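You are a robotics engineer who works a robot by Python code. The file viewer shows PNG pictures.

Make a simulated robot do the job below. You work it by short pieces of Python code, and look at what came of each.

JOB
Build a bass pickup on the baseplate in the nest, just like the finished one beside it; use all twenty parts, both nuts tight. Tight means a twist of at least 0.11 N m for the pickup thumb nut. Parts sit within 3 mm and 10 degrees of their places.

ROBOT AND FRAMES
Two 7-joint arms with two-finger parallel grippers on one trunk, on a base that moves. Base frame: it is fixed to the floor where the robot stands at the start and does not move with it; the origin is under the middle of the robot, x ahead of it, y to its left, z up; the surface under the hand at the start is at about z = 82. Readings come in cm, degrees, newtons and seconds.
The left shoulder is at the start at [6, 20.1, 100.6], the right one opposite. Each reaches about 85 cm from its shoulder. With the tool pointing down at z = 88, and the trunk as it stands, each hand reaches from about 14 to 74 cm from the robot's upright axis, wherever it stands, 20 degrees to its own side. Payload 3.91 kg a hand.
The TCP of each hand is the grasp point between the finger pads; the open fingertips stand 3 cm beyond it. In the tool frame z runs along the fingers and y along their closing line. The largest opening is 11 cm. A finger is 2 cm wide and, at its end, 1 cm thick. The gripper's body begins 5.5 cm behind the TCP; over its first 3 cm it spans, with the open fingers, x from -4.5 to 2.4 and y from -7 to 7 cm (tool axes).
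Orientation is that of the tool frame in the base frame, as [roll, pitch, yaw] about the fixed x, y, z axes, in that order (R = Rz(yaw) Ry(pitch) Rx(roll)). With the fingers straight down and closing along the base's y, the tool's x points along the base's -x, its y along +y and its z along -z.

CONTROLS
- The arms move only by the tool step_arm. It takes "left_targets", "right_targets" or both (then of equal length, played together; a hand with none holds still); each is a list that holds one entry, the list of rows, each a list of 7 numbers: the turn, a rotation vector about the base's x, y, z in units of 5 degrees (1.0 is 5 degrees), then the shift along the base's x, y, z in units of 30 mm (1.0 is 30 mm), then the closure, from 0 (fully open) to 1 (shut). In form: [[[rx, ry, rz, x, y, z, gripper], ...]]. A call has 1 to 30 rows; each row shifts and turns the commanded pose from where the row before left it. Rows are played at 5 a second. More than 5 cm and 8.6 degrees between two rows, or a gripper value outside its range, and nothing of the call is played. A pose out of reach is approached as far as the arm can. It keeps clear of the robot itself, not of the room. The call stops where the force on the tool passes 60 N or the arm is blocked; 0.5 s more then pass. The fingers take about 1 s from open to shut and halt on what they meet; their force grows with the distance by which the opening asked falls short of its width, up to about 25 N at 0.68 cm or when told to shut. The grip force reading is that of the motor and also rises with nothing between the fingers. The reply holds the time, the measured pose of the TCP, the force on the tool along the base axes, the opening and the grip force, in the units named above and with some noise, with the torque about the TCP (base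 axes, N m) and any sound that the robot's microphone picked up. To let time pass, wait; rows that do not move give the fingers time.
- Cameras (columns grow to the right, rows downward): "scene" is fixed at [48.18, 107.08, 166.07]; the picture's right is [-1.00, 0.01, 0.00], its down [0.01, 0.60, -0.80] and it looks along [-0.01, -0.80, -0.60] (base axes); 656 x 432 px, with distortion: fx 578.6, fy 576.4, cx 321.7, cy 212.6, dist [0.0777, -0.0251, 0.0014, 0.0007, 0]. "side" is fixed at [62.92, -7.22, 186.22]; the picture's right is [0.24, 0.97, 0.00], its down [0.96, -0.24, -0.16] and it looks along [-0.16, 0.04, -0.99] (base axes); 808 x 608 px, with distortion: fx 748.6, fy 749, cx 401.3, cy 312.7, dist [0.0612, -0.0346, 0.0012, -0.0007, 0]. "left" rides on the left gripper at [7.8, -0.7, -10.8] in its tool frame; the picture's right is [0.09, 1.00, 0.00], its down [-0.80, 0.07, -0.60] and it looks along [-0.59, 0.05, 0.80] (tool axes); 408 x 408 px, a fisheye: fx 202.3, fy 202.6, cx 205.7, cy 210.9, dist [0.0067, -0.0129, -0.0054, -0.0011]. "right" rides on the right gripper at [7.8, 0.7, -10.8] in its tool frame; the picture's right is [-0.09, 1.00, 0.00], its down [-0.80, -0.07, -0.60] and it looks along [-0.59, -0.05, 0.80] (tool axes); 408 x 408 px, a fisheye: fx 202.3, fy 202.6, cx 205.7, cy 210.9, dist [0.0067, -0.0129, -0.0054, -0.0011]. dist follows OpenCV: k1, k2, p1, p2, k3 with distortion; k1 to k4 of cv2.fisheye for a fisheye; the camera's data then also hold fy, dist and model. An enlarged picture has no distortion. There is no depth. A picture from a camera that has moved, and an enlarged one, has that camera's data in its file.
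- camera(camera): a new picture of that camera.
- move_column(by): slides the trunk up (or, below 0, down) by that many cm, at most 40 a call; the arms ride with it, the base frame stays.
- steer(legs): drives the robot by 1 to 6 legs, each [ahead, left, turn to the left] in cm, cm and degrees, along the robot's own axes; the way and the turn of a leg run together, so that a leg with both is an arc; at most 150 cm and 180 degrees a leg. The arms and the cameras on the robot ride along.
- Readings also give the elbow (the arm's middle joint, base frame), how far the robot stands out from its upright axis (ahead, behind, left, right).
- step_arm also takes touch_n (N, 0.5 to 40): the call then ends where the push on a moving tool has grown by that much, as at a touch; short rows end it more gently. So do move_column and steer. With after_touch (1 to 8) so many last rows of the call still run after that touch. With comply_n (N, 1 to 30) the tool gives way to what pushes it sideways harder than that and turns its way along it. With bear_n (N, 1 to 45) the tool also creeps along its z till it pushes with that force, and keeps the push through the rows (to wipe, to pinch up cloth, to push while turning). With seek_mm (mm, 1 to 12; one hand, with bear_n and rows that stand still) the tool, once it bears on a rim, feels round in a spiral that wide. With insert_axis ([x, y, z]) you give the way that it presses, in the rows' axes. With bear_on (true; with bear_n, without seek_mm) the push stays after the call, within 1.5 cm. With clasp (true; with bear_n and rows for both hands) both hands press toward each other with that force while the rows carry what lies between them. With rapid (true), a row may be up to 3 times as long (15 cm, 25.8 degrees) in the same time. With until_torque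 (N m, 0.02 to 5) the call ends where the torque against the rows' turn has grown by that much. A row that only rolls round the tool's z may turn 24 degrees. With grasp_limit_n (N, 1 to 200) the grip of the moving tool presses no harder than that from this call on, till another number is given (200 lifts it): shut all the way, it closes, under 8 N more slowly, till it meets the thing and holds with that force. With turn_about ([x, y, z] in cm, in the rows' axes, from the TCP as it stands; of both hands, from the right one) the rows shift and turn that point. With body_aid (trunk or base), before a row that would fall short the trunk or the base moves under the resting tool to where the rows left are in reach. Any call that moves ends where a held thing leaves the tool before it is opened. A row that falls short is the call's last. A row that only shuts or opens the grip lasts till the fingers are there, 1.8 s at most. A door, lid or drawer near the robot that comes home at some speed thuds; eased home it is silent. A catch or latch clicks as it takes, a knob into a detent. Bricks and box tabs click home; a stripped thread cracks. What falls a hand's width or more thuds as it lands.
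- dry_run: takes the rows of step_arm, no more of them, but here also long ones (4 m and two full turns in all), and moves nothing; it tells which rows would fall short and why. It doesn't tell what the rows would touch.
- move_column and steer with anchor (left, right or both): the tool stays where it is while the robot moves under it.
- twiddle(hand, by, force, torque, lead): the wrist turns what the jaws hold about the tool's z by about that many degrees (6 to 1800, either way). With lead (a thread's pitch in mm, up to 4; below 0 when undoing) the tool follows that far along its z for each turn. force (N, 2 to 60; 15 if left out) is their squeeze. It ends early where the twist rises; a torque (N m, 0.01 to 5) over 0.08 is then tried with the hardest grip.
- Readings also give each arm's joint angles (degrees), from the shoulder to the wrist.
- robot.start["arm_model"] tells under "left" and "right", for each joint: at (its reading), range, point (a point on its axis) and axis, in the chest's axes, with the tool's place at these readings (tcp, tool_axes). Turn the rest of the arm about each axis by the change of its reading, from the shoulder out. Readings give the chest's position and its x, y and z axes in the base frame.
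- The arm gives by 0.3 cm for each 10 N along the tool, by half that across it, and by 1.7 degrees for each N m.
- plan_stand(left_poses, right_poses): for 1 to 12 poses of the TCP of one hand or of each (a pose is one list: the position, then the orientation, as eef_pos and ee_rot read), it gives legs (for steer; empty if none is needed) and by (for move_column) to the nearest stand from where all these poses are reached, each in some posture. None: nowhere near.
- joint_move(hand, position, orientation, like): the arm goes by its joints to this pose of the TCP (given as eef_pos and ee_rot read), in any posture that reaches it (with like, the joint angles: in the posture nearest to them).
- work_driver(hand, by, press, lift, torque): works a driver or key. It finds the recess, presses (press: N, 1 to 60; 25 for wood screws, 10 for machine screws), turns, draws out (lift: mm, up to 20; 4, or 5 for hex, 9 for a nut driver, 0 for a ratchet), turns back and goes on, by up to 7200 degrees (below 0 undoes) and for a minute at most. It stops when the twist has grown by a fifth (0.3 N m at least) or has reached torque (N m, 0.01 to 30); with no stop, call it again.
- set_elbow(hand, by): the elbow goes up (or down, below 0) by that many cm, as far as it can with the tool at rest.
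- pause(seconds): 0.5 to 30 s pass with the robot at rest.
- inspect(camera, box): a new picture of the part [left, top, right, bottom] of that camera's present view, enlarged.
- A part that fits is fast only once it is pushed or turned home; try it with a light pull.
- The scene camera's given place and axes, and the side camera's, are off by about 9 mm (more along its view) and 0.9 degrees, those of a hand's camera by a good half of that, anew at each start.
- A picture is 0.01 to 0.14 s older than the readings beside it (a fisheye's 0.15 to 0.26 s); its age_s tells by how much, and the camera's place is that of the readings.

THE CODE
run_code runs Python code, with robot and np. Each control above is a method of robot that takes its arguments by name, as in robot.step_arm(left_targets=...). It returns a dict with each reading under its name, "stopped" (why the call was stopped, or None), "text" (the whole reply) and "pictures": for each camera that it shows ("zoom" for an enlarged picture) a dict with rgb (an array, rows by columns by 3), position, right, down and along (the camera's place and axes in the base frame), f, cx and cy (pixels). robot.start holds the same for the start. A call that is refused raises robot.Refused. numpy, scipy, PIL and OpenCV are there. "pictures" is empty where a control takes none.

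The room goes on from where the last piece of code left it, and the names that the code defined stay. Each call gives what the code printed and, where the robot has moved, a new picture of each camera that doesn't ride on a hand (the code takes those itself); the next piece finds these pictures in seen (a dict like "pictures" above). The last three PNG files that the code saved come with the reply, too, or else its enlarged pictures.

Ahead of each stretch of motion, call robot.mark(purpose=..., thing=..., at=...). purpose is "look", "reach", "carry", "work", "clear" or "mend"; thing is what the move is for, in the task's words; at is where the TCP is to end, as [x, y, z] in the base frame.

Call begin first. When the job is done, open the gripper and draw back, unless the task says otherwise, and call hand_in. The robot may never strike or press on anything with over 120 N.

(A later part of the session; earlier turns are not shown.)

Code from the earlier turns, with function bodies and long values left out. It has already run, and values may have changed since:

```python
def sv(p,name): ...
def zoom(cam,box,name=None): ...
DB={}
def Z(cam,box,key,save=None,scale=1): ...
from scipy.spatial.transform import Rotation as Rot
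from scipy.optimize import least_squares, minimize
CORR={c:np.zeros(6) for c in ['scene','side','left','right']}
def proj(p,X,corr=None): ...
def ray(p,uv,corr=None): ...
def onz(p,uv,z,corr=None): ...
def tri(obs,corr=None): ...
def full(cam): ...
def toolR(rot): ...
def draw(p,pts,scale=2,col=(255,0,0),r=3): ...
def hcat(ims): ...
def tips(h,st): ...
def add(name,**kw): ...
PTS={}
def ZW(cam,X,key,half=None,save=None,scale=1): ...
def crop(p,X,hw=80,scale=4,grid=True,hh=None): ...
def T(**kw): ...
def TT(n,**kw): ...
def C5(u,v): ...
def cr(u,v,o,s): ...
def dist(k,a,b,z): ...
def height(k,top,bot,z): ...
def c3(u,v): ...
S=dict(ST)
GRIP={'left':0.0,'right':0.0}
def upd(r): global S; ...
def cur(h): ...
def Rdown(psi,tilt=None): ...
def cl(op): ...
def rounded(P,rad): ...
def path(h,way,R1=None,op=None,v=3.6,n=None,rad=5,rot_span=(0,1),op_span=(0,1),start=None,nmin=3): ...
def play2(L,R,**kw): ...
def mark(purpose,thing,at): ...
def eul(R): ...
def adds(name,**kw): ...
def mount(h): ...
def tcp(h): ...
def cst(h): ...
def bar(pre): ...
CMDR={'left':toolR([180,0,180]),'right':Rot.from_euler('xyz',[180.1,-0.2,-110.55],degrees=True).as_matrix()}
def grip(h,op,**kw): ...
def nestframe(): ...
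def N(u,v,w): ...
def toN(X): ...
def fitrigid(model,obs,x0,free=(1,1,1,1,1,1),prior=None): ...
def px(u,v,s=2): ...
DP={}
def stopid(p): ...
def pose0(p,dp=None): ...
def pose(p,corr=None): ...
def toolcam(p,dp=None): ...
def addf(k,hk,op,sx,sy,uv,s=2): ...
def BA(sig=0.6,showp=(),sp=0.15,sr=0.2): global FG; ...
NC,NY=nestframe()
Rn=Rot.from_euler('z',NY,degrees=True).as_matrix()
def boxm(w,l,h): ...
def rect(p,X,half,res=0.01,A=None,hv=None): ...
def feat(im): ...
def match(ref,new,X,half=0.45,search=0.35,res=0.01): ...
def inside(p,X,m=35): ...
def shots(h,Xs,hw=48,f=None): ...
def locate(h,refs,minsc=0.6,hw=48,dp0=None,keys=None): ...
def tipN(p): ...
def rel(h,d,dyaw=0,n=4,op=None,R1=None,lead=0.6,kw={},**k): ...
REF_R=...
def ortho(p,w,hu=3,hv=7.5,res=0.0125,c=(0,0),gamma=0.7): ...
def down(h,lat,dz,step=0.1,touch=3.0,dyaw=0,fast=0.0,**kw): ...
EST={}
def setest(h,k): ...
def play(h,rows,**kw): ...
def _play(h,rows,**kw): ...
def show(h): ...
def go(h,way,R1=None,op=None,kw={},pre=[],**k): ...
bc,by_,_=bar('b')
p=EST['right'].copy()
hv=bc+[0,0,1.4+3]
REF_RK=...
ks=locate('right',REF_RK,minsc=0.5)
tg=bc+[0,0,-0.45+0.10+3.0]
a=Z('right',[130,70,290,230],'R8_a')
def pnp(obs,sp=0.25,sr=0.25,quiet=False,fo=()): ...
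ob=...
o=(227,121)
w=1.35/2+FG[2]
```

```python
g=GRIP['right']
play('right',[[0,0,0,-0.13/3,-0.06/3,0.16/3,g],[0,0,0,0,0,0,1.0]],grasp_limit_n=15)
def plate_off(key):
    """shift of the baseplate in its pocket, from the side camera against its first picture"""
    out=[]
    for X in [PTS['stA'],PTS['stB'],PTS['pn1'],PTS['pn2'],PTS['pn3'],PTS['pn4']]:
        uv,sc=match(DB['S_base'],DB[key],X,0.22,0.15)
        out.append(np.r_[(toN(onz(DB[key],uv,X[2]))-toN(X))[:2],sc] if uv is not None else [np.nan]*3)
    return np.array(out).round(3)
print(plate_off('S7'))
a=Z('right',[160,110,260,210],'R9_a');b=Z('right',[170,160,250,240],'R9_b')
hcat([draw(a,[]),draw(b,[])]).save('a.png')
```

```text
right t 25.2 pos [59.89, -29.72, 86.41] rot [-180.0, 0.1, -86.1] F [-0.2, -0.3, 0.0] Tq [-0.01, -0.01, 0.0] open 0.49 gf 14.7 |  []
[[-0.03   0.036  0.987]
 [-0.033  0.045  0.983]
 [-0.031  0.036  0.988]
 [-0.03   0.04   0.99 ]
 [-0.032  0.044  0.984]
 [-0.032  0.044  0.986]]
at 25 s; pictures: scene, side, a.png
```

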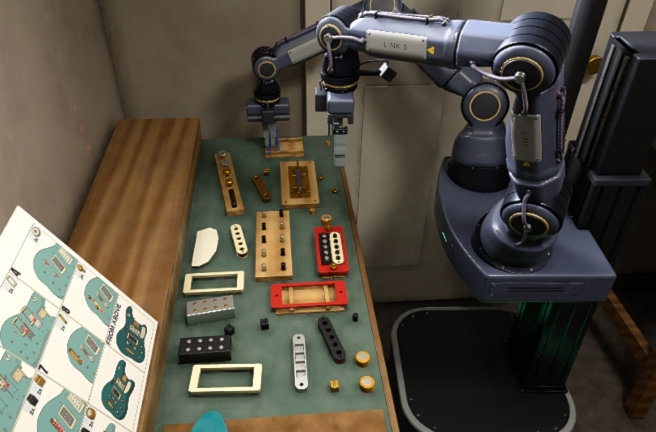

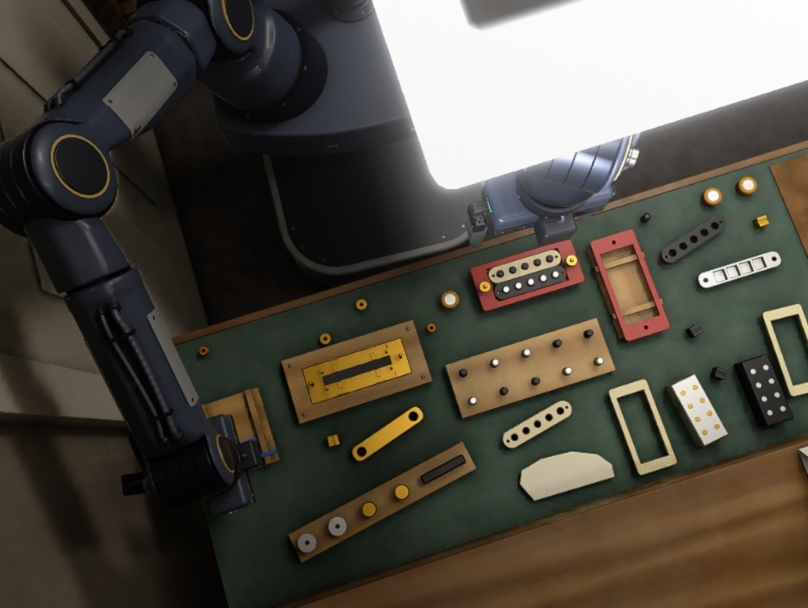

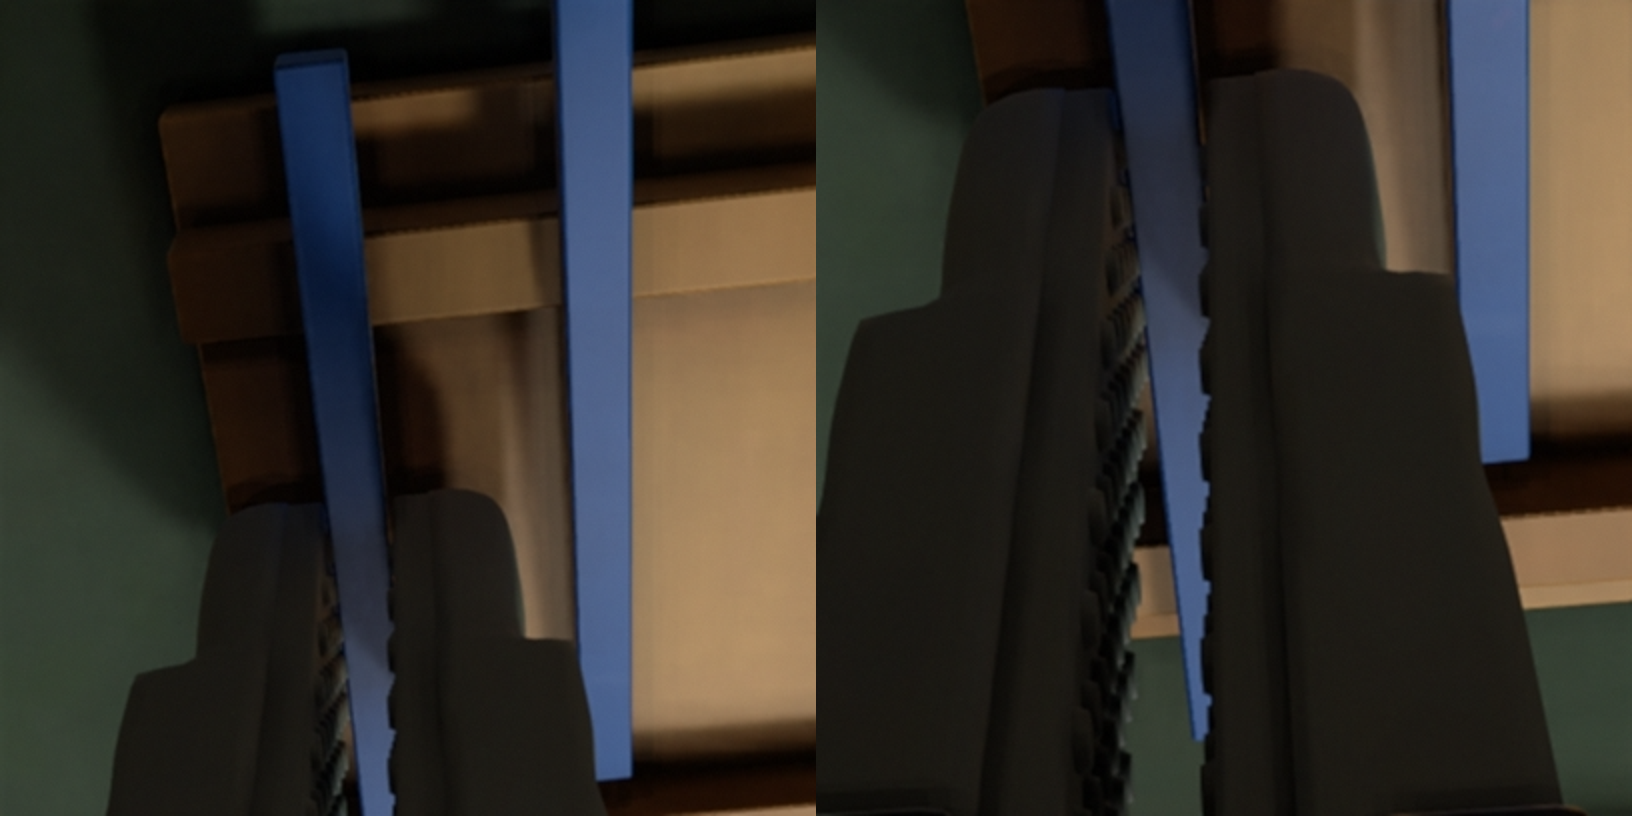

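```python
BAR=boxm(0.54,9.5,0.45)
def held(model,obs,x0,free=(1,1,1,0,0,1)):
    x,e=fitrigid(model,obs,x0,free); t,R=toolcam(DB[obs[0][1]])
    loc=((x[:3]-t)@R, R.T@toolR(x[3:])); print('held: in tool',loc[0].round(3),'err',round(e,2),'world',x.round(2)); return loc
def heldN(loc,k):
    t,R=toolcam(DB[k]); return toN(t+R@loc[0]), eul(Rn.T@R@loc[1])
HB=held(BAR,[('2','R9_a',px(276,69)),('1','R9_a',px(346,62)),('4','R9_b',px(379,740))],[*bc[:2],bc[2]-.22,0,0,by_])
PO=np.array([-0.031,0.04,0])
EST['right']=EST['right']+[0,0,-0.3]
p=EST['right'].copy(); hv=N(2.0+PO[0],PO[1],1.45+3)
mark('carry','blue spacer bar',N(2,0,3.1))
go('right',[p+[0,0,4.6],[hv[0],hv[1],p[2]+4.6],hv],Rdown(270+NY),rad=3,v=3.2)
REF_R2=[r for i,r in enumerate(REF_R) if i not in(2,3)]
ks=locate('right',REF_R2); print(tipN(DB[ks[0]]),heldN(HB,ks[0]))
a=Z('right',[160,110,260,210],'R10_a');ZW('scene',N(0,0,1),'C10')
hcat([draw(a,[PTS[k]+Rn@PO for k in('pn1','pn2','stA')]),crop(DB['C10'],N(1,0,1),100,4)]).save('a.png')
```

```text
held: in tool [1.000e-02 2.000e-03 2.718e+00] err 0.13 world [ 59.91 -29.55  83.75   0.     0.     3.96]
right t 28.0 pos [53.4, -12.01, 88.1] rot [-180.0, 0.1, -86.1] F [0.4, -0.3, 0.4] Tq [0.01, 0.05, 0.02] open 0.49 gf 14.4 |  []
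pnp n 6 err [0.3 0.2 0.2 0.1 0.3 0.2] dp [-0.08 -0.   -0.06] [-0.03 -0.02  0.04]
scores [0.91, 0.87, 0.72, 0.97, 0.9, 0.85]
(array([ 1.814976  , -0.11214894,  1.67452713]), array([179.98134355,   0.26120705, -86.12208907])) (array([ 1.81322066, -0.12347156,  1.9566039 ]), array([-0.11557366,  0.08534066,  0.07904277]))
crop origin 204 120 scale 4
at 28 s; pictures: scene, side, a.png
```

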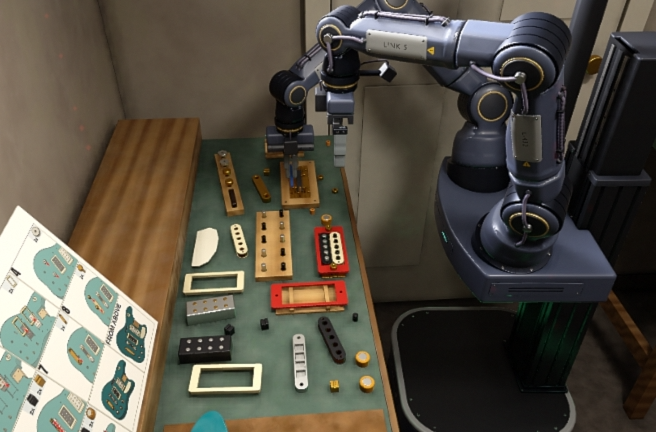

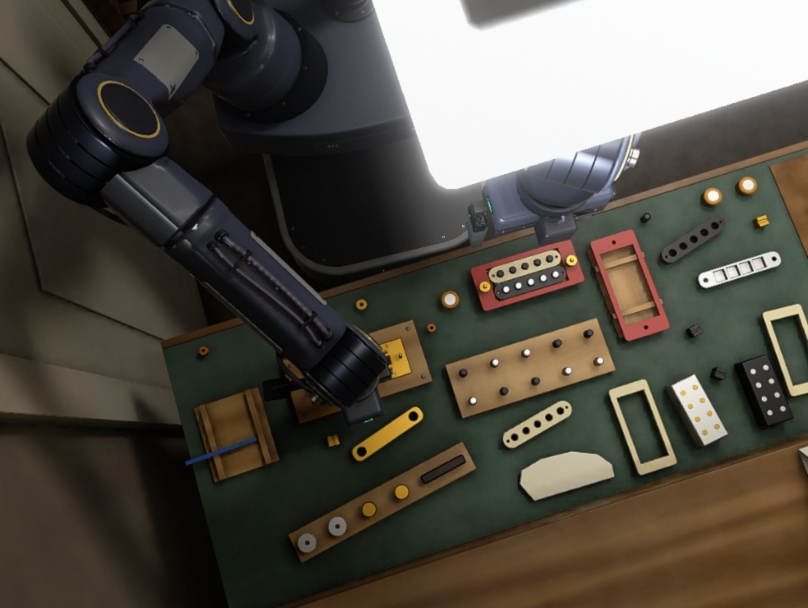

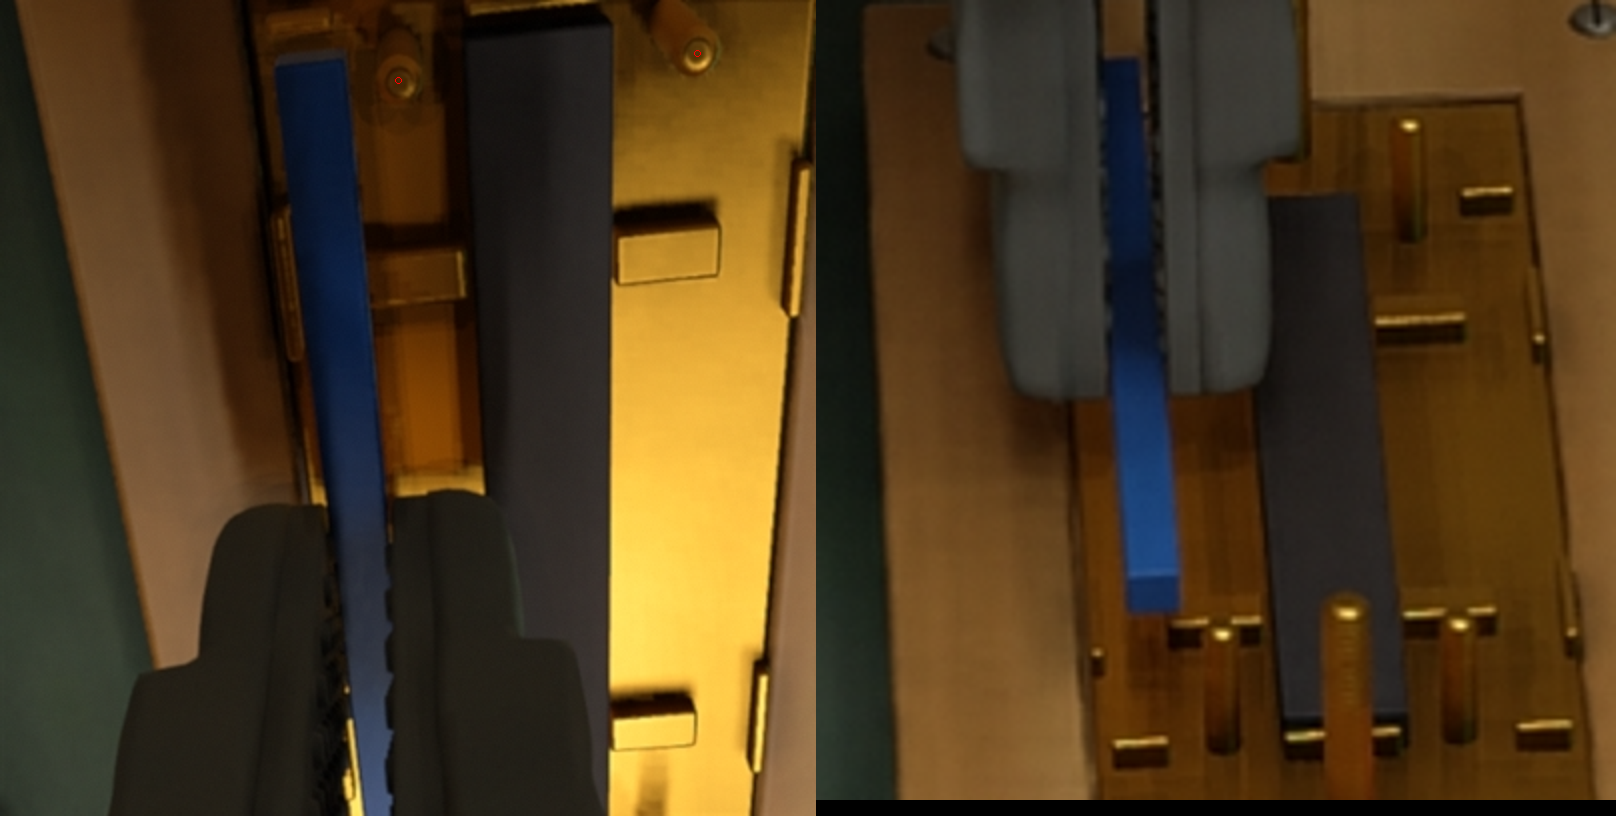

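```python
o=(204,120)
x,e=fitrigid(BAR,[('2','R10_a',px(276,69)),('1','R10_a',px(346,62)),('4','C10',cr(312,574,o,4)),('3','C10',cr(361,573,o,4)),('1','C10',cr(323,58,o,4))],[*N(1.8,0,2),0,0,NY],(1,1,1,1,0,1)); print(toN(x[:3]),x[3:]-[0,0,NY],e)
t,R=toolcam(DB['R10_a']); HB2=((x[:3]-t)@R,R.T@toolR(x[3:])); HB=((HB[0]+HB2[0])/2,HB[1])
c,ang=heldN(HB,'R10_a'); print(c,ang)
def lower(h,lat,free,slow,dyaw=0,step=0.08,touch=3.5,**kw):
    """sideways correction and the free part of the way down together, then slowly to a touch"""
    g=GRIP[h]; rows=[]
    m=max(2,int(np.ceil(free/0.42))); ws=np.ones(m); ws[-1]=0.6; ws/=ws.sum()
    lw=np.zeros(m); k=max(1,m-1); lw[:k]=1/k
    for i in range(m): rows.append([0,0,dyaw/5*lw[i],lat[0]/3*lw[i],lat[1]/3*lw[i],-free*ws[i]/3,g])
    n=int(np.ceil(slow/step))
    rows+=[[0,0,0,0,0,-slow/n/3,g]]*n
    return play(h,rows,touch_n=touch,**kw)
lower('right',Rn@[1.98-c[0],0.04-c[1],0],c[2]-0.225-0.45,0.7)
ks=locate('right',REF_R2); print(tipN(DB[ks[0]]),heldN(HB,ks[0]))
a=Z('right',[160,110,260,210],'R11_a');ZW('scene',N(0,0,1),'C11')
hcat([draw(a,[PTS[k]+Rn@PO for k in('pn1','pn2','stA')]),crop(DB['C11'],N(1,0,0.5),100,4)]).save('a.png')
```

```text
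[ 1.8318586  -0.11296981  1.90149426] [-0.02659768  0.         -0.06448983] 0.4502770039329345
[ 1.82253963 -0.11822068  1.92904908] [-0.11557366  0.08534066  0.07904277]
right t 29.5 pos [53.66, -11.76, 86.64] rot [-180.0, 0.1, -86.1] F [0.4, 1.4, -1.1] Tq [0.03, -0.01, 0.0] open 0.49 gf 14.3 | stopped in row 5 (right hand): the force on the tool changed by as much as  []
pnp n 6 err [0.4 0.1 0.1 0.2 0.4 0.3] dp [-0.11  0.02 -0.11] [-0.13  0.01 -0.14]
scores [0.87, 0.88, 0.8, 0.97, 0.86, 0.83]
(array([2.00900377, 0.11480724, 0.24818052]), array([-179.93879327,    0.29436524,  -86.12383017])) (array([2.01621262, 0.10858739, 0.50270919]), array([-0.08240471,  0.00548289,  0.07694076]))
crop origin 205 130 scale 4
at 29 s; pictures: scene, side, a.png
```

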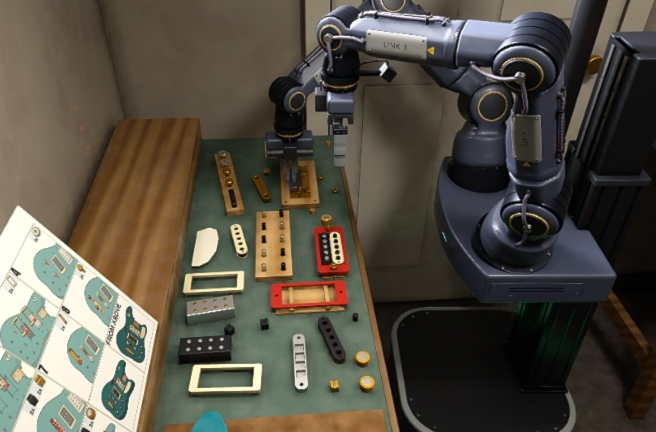

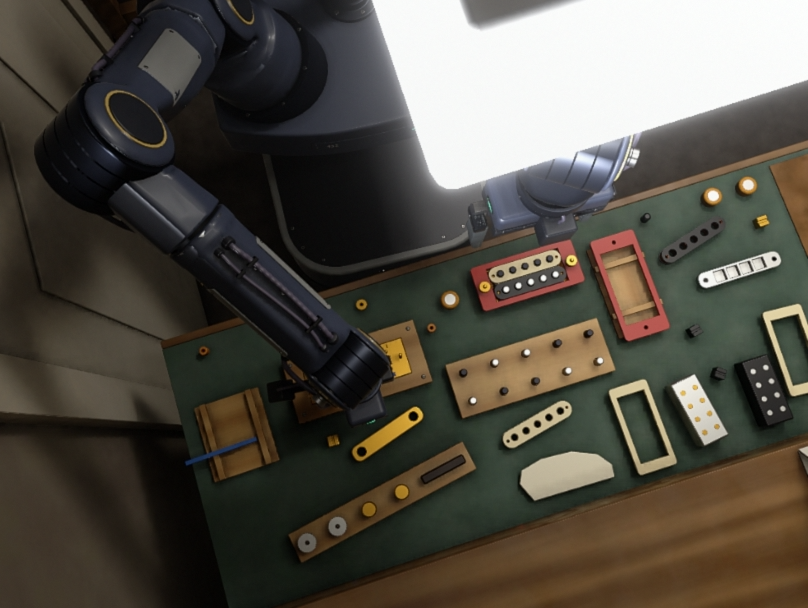

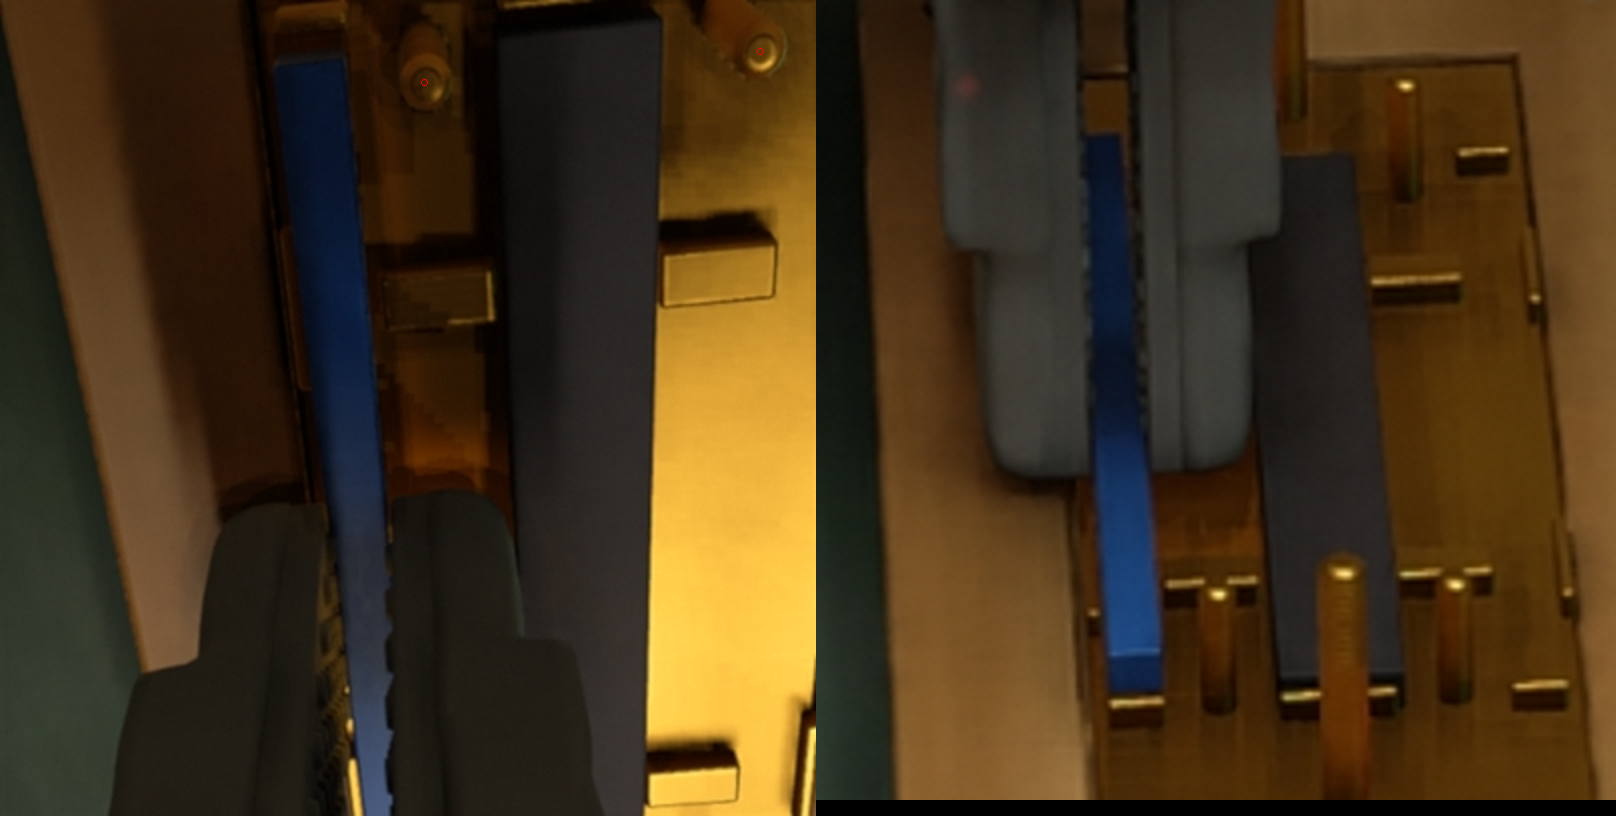

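```python
def sweep(h,lat,dz=0.55,dyaw=0,touch=4.0,n=4,press=0.015):
    g=GRIP[h]; m=int(np.ceil(dz/0.07))
    return play(h,[[0,0,dyaw/5/n,lat[0]/3/n,lat[1]/3/n,-press/3,g]]*n+[[0,0,0,0,0,-dz/m/3,g]]*m,touch_n=touch)
sweep('right',Rn@[-0.04,-0.07,0])
ks=locate('right',REF_R2); print(tipN(DB[ks[0]]),heldN(HB,ks[0]))
a=Z('right',[160,110,260,210],'R11_a');ZW('scene',N(0,0,1),'C11')
hcat([draw(a,[PTS[k]+Rn@PO for k in('pn1','pn2','stA')]),crop(DB['C11'],N(1,0,0.5),100,4)]).save('a.png')
```

```text
right t 32.3 pos [53.69, -11.79, 86.41] rot [-180.0, 0.1, -86.1] F [0.0, 0.3, -0.4] Tq [0.0, 0.01, -0.03] open 0.49 gf 14.5 | stopped in row 12 (right hand): the force on the tool changed by as much as []
pnp n 6 err [0.4 0.1 0.2 0.2 0.3 0.4] dp [-0.16  0.04  0.  ] [-0.13 -0.13 -0.02]
scores [0.89, 0.89, 0.8, 0.97, 0.88, 0.86]
(array([1.96995355, 0.01797297, 0.00793749]), array([-179.97698594,    0.25293812,  -86.10919455])) (array([1.97733336, 0.01193931, 0.26246574]), array([-0.12383704,  0.04366947,  0.09174103]))
crop origin 205 130 scale 4
at 32 s; pictures: scene, side, a.png
```

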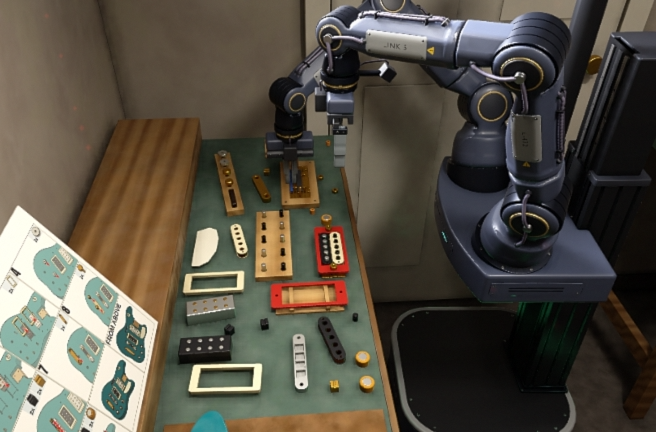

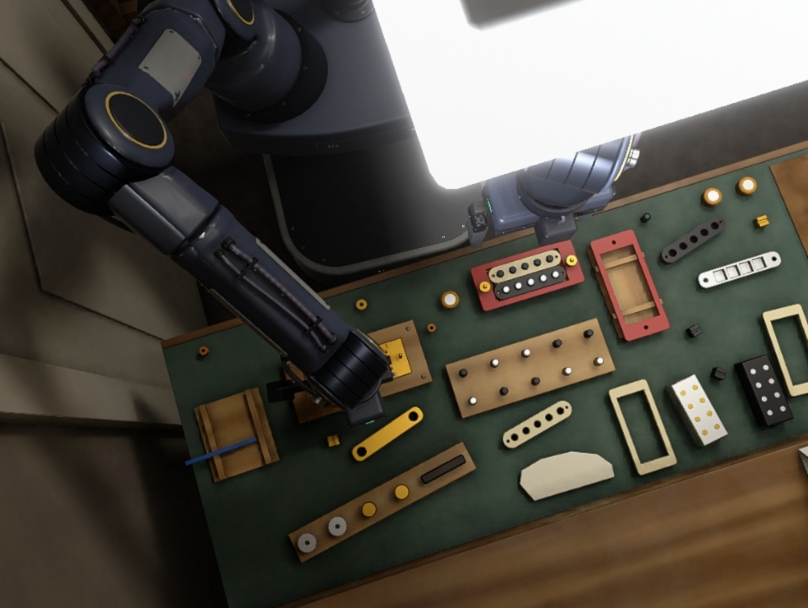

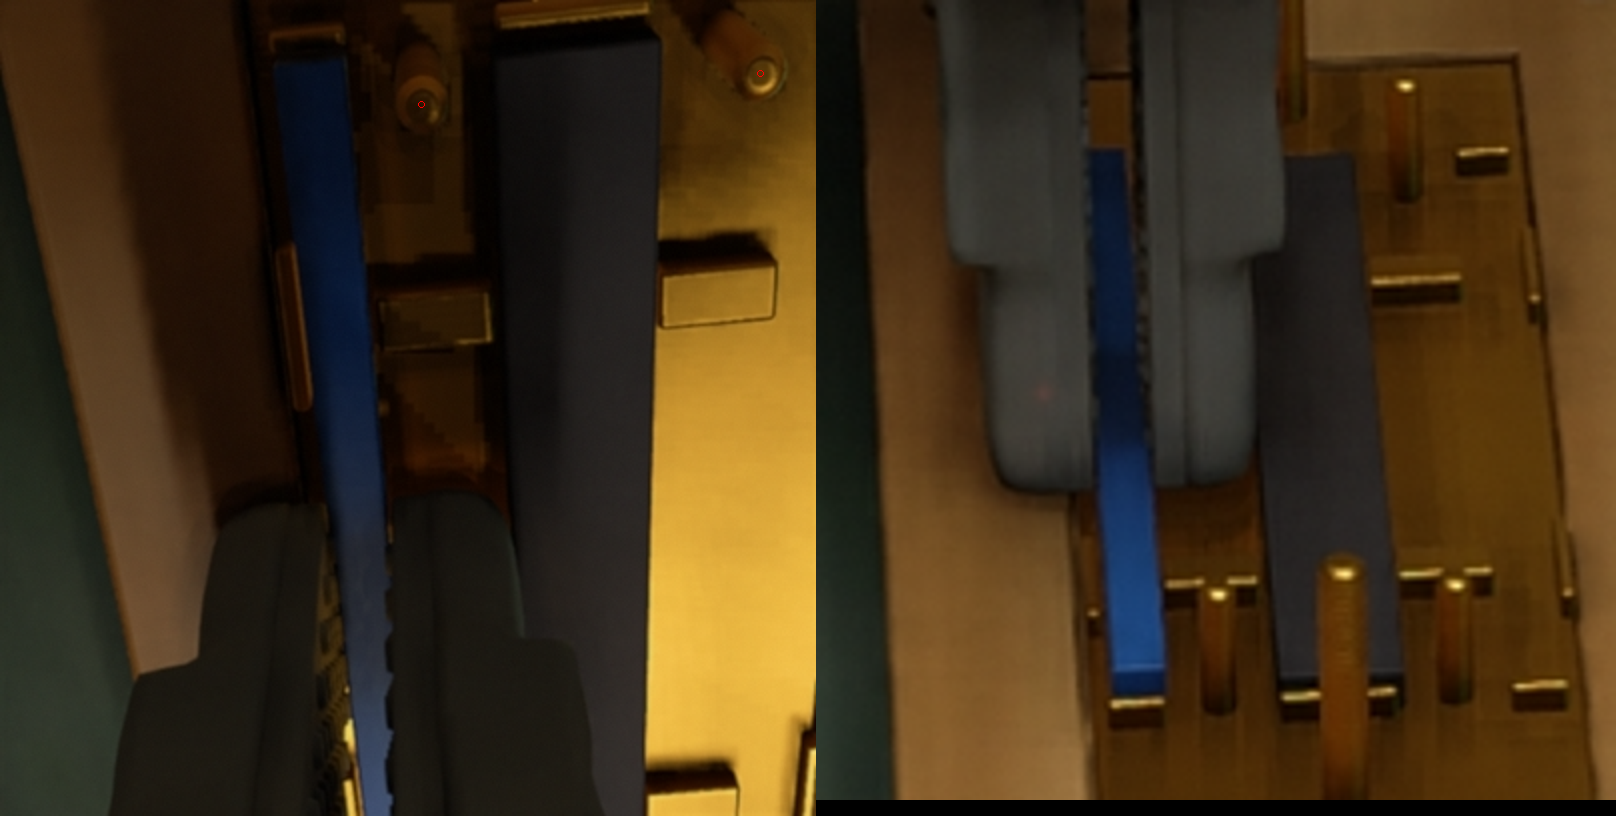

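```python
setest('right',ks[0]); p=EST['right'].copy()
mark('clear','blue spacer bar',p+[0,0,4])
d=Rn@[0.03,0,0]
play('right',[[0,0,0,d[0]/3,d[1]/3,0.02/3,cl(0.8)],[0,0,0,0,0,0,cl(0.8)],[0,0,0,0,0,0,cl(0.8)]])
ac,ay,at=bar('a'); print(ac,ay,at)
Ra=Rot.from_euler('z',ay,degrees=True).as_matrix()@Rot.from_euler('x',at,degrees=True).as_matrix()
Rg=Ra@Rdown(270)
gp=ac+Ra@[0,0.7,-0.32+3.0]; hv=gp+Ra@[0,0,1.5]
mark('reach','second blue spacer bar',gp)
p=EST['right'].copy()
go('right',[p+[0,0,4.8],[hv[0],hv[1]+0.4,p[2]+4.8],hv],Rg,op=1.6,op_span=(0.35,0.6),rot_span=(0.25,0.85),rad=3,v=3.2)
a=Z('right',[130,70,290,230],'R12_a');ZW('scene',gp-[0,0,3],'C12')
hcat([draw(a,[PTS[k] for k in('a1','a2','a3','a4','rail3','rail1')]),crop(DB['C12'],gp-[0,0,3],100,4)]).save('a.png')
ZW('side',NC,'S12'); ortho(DB['S12'],0.4,res=0.0125).save('b.png'); print(plate_off('S12'))
```

```text
right t 34.0 pos [53.87, -11.76, 86.34] rot [-179.8, 0.3, -86.1] F [4.29, 0.68, 0.12] Tq [0.03, -0.12, -0.04] open 1.2 gf 0.1 |  []
[ 57.68769654 -31.8190782   83.93602986] 5.957811912870673 -8.413217670946922
right t 37.0 pos [57.87, -30.56, 87.8] rot [-179.9, -8.0, -83.9] F [0.0, -0.3, -0.4] Tq [0.0, 0.0, 0.03] open 1.62 gf 0.1 |  []
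crop origin 228 117 scale 4
[[-0.034  0.04   0.987]
 [-0.033  0.049  0.992]
 [-0.033  0.04   0.987]
 [-0.032  0.042  0.986]
 [-0.034  0.047  0.986]
 [-0.033  0.047  0.99 ]]
at 37 s; pictures: scene, side, a.png, b.png
```

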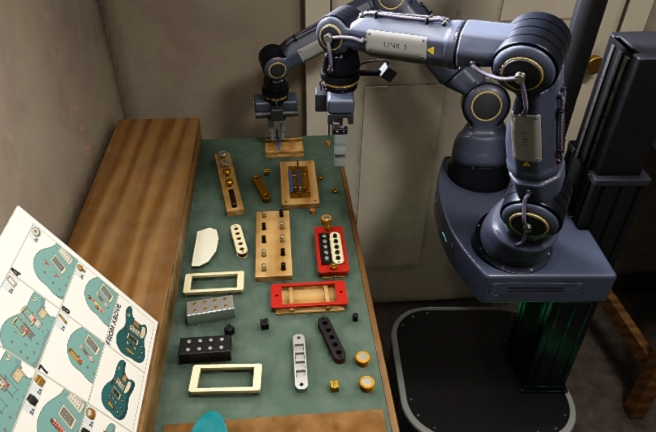

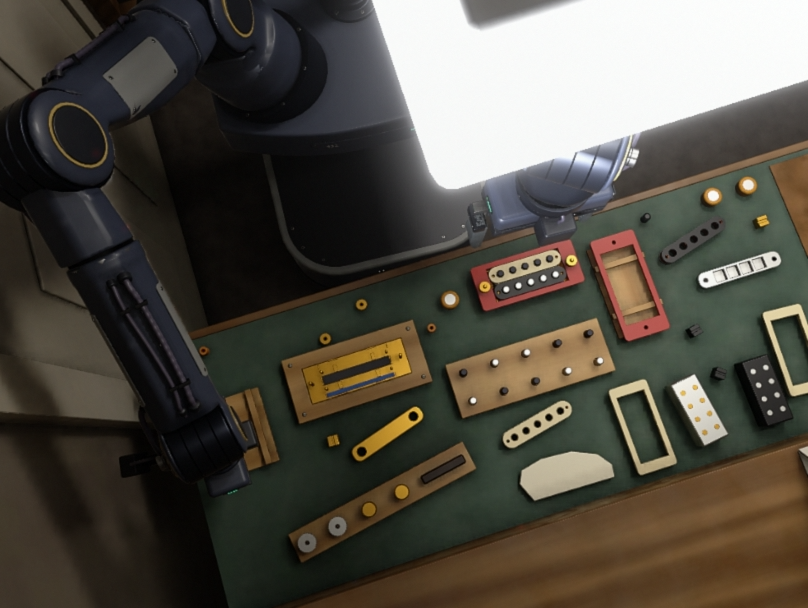

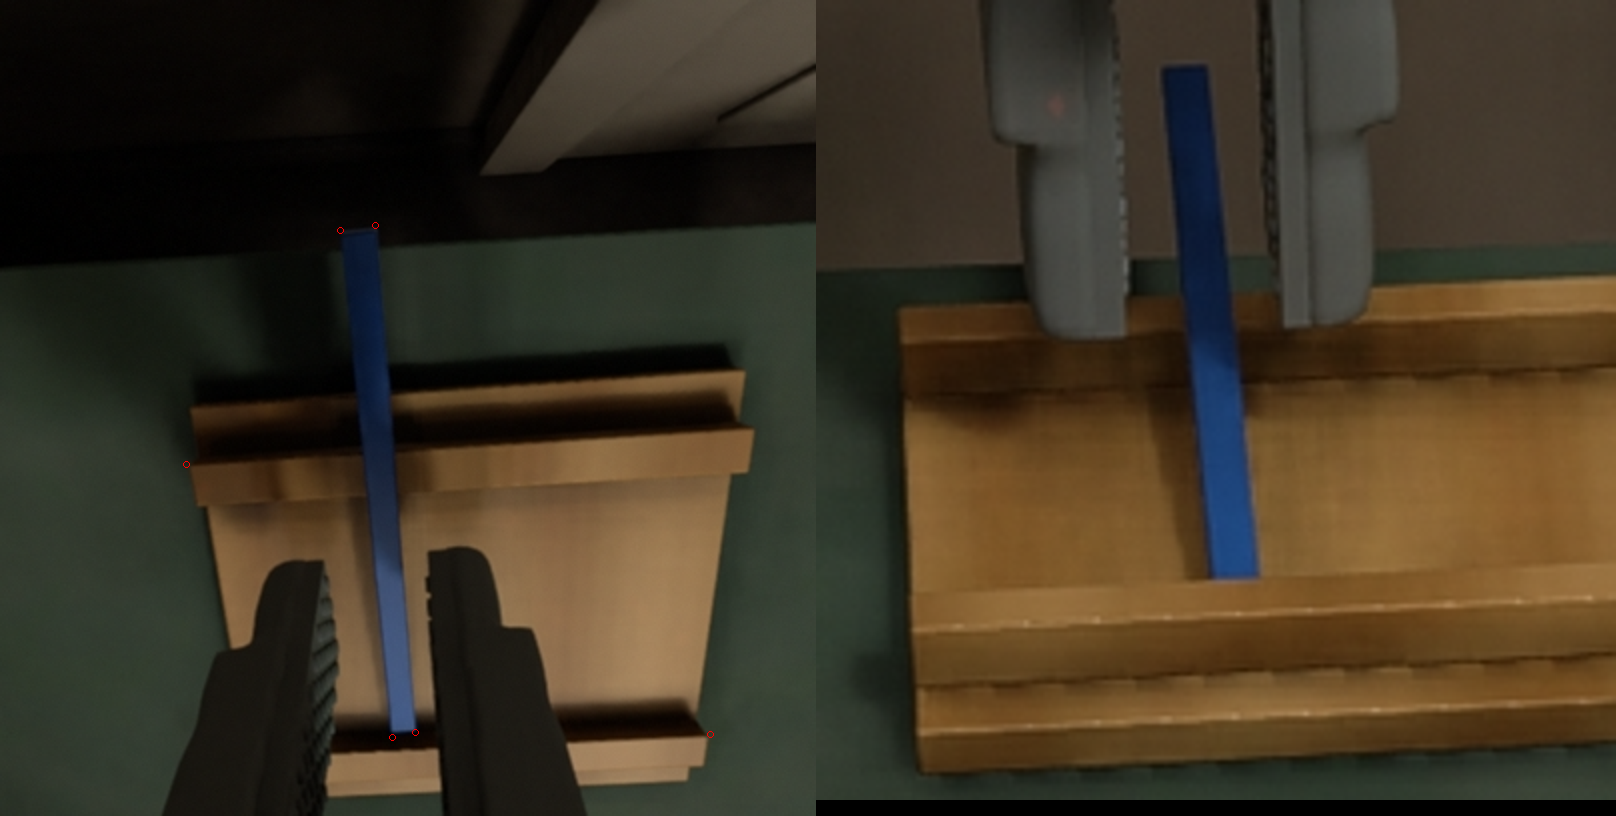

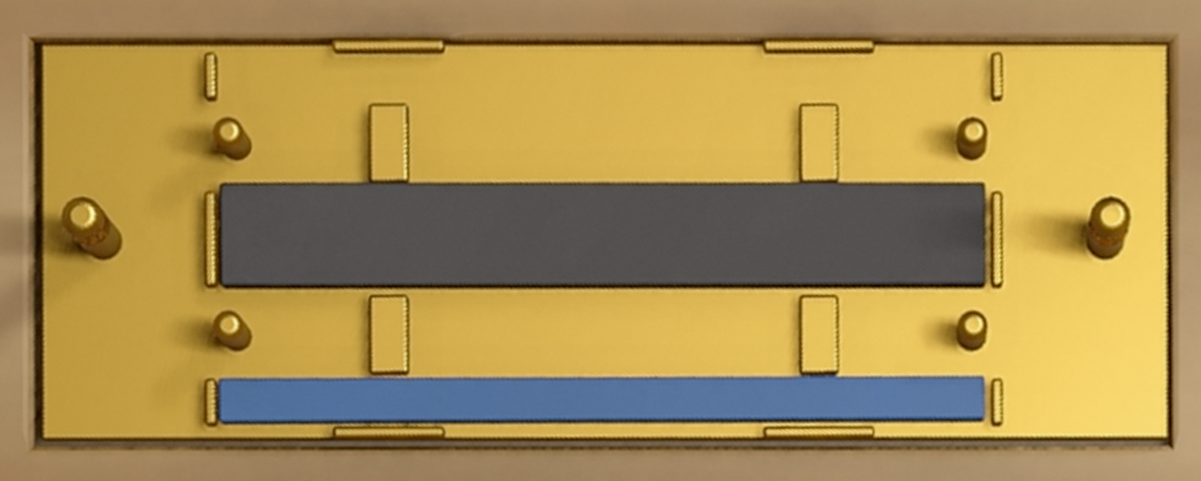

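```python
ob=[(PTS[n],'R12_a',px(*uv)) for n,uv in dict(a2=(341,235),a1=(376,231),a4=(392,733),a3=(416,730),rail3=(190,464),rail1=(707,735)).items()]
pnp(ob); t1,R1=toolcam(DB['R12_a']); print((t1+R1@[0,0,3]-ac)@Ra,eul(R1))
o=(228,117); w=1.62/2+FG[2]
pnp(ob,fo=[((-FG[0],-w,3),'C12',cr(311,336,o,4)),((-FG[0],w,3),'C12',cr(467,327,o,4))]); t2,R2=toolcam(DB['R12_a']); print((t2+R2@[0,0,3]-ac)@Ra,eul(R2))
tip=(t1+R1@[0,0,3]+t2+R2@[0,0,3])/2
d=Ra@[0,0.7,-0.30]+ac-tip; print(d)
EST['right']=tip+Ra@[0,0,3]
rel('right',d*[0.9,0.9,0.97],n=4,lead=0.7)
a=Z('right',[130,70,290,230],'R13_a');ZW('scene',gp-[0,0,3],'C13')
hcat([draw(a,[PTS[k] for k in('a1','a2','a3','a4','rail3','rail1')]),crop(DB['C13'],gp-[0,0,3],100,4)]).save('a.png')
```

```text
pnp n 6 err [0.2 0.3 0.8 0.3 0.4 0.9] dp [ 0.03 -0.26  0.1 ] [-0.06 -0.06  0.21]
[0.13595173 0.84154441 1.34719102] [-179.8017767    -7.85363008  -83.78552583]
pnp n 6 err [0.4 0.6 1.  0.5 0.6 0.6 0.3 0.3] dp [ 0.08 -0.19  0.11] [-0.04 -0.07  0.17]
[0.13901895 0.84962921 1.31037158] [-179.86137417   -7.79854107  -83.76823935]
[-0.09705844 -0.39453444 -1.58995235]
right t 38.3 pos [57.58, -30.93, 86.28] rot [-179.9, -8.0, -84.0] F [0.3, 0.3, -0.1] Tq [-0.02, 0.01, 0.01] open 1.62 gf 0.0 |  []
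crop origin 228 117 scale 4
at 38 s; pictures: scene, side, a.png
```

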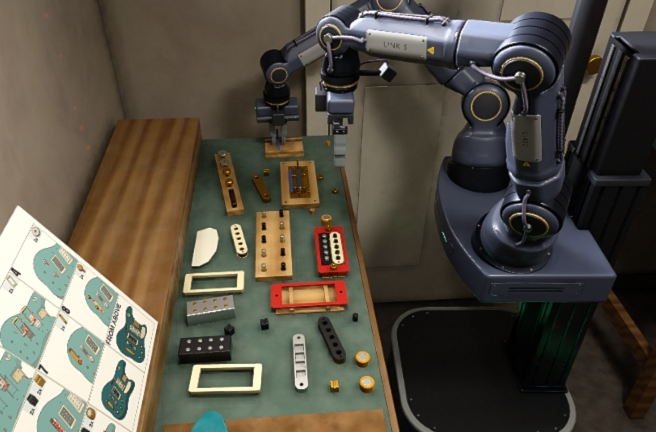

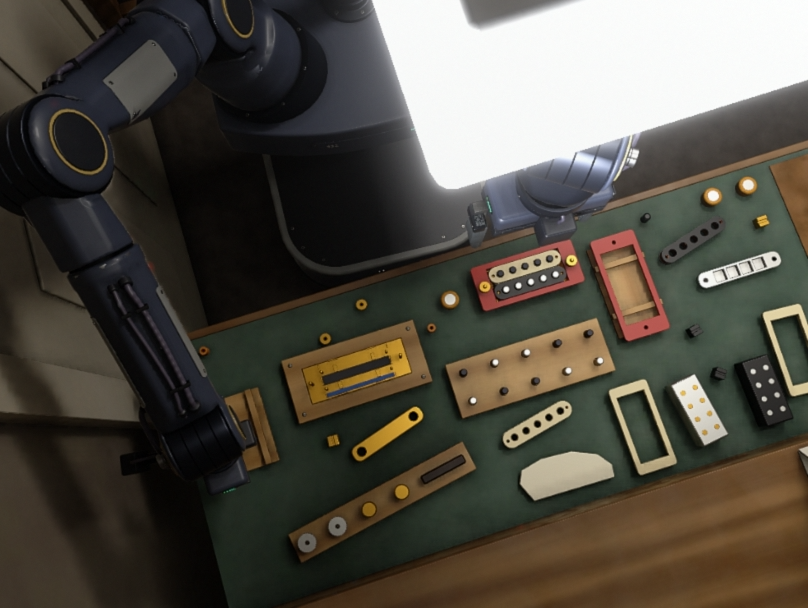

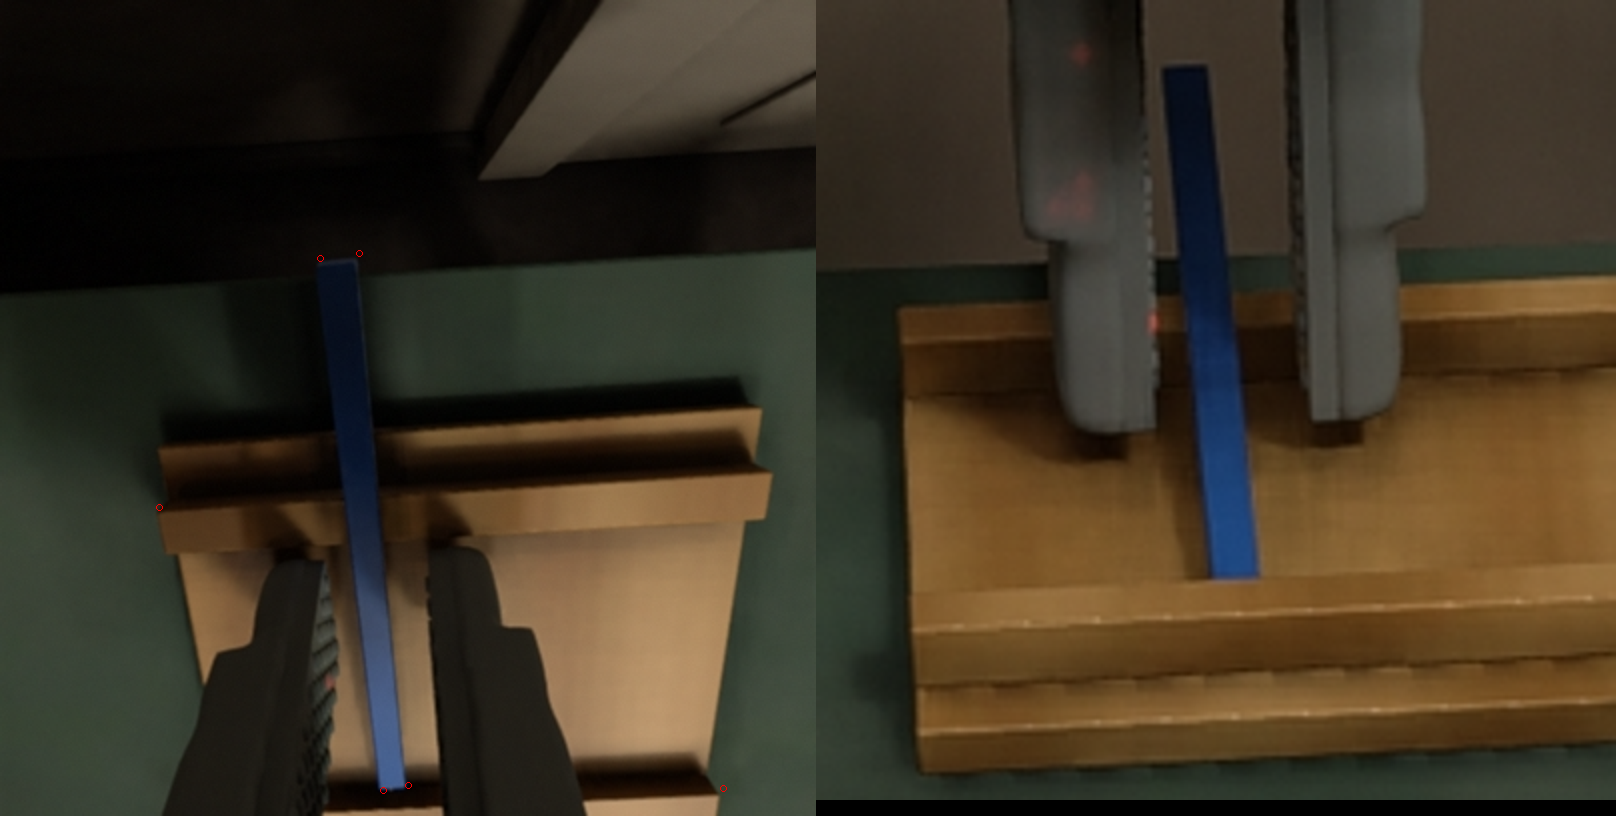

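```python
ob=[(PTS[n],'R13_a',px(*uv)) for n,uv in dict(a2=(317,265),a1=(357,261),a4=(380,791),a3=(406,788),rail3=(160,511),rail1=(718,793)).items()]
pnp(ob,fo=[((-FG[0],-w,3),'C13',cr(339,429,o,4)),((-FG[0],w,3),'C13',cr(495,421,o,4))]); t2,R2=toolcam(DB['R13_a']); q=(t2+R2@[0,0,3]-ac)@Ra; print(q,eul(R2))
EST['right']=t2.copy()
if -0.42<q[2]<-0.22:
    grip('right',0,grasp_limit_n=15)
    a=Z('right',[150,90,260,200],'R14_a');b=Z('right',[170,160,250,240],'R14_b')
    hcat([draw(a,[]),draw(b,[])]).save('a.png')
```

```text
pnp n 6 err [1.1 0.5 0.3 0.8 0.7 1.  0.7 0.6] dp [-0.33 -0.29  0.16] [-0.12 -0.01  0.16]
[-0.12760098  0.63803853 -0.28617471] [-179.77058346   -8.20639725  -83.81213275]
right t 39.2 pos [57.61, -30.89, 86.29] rot [179.8, -8.0, -84.0] F [-0.04, -0.02, 0.35] Tq [-0.01, 0.03, 0.03] open 0.48 gf 16.0 |  []
at 39 s; pictures: scene, side, a.png
```

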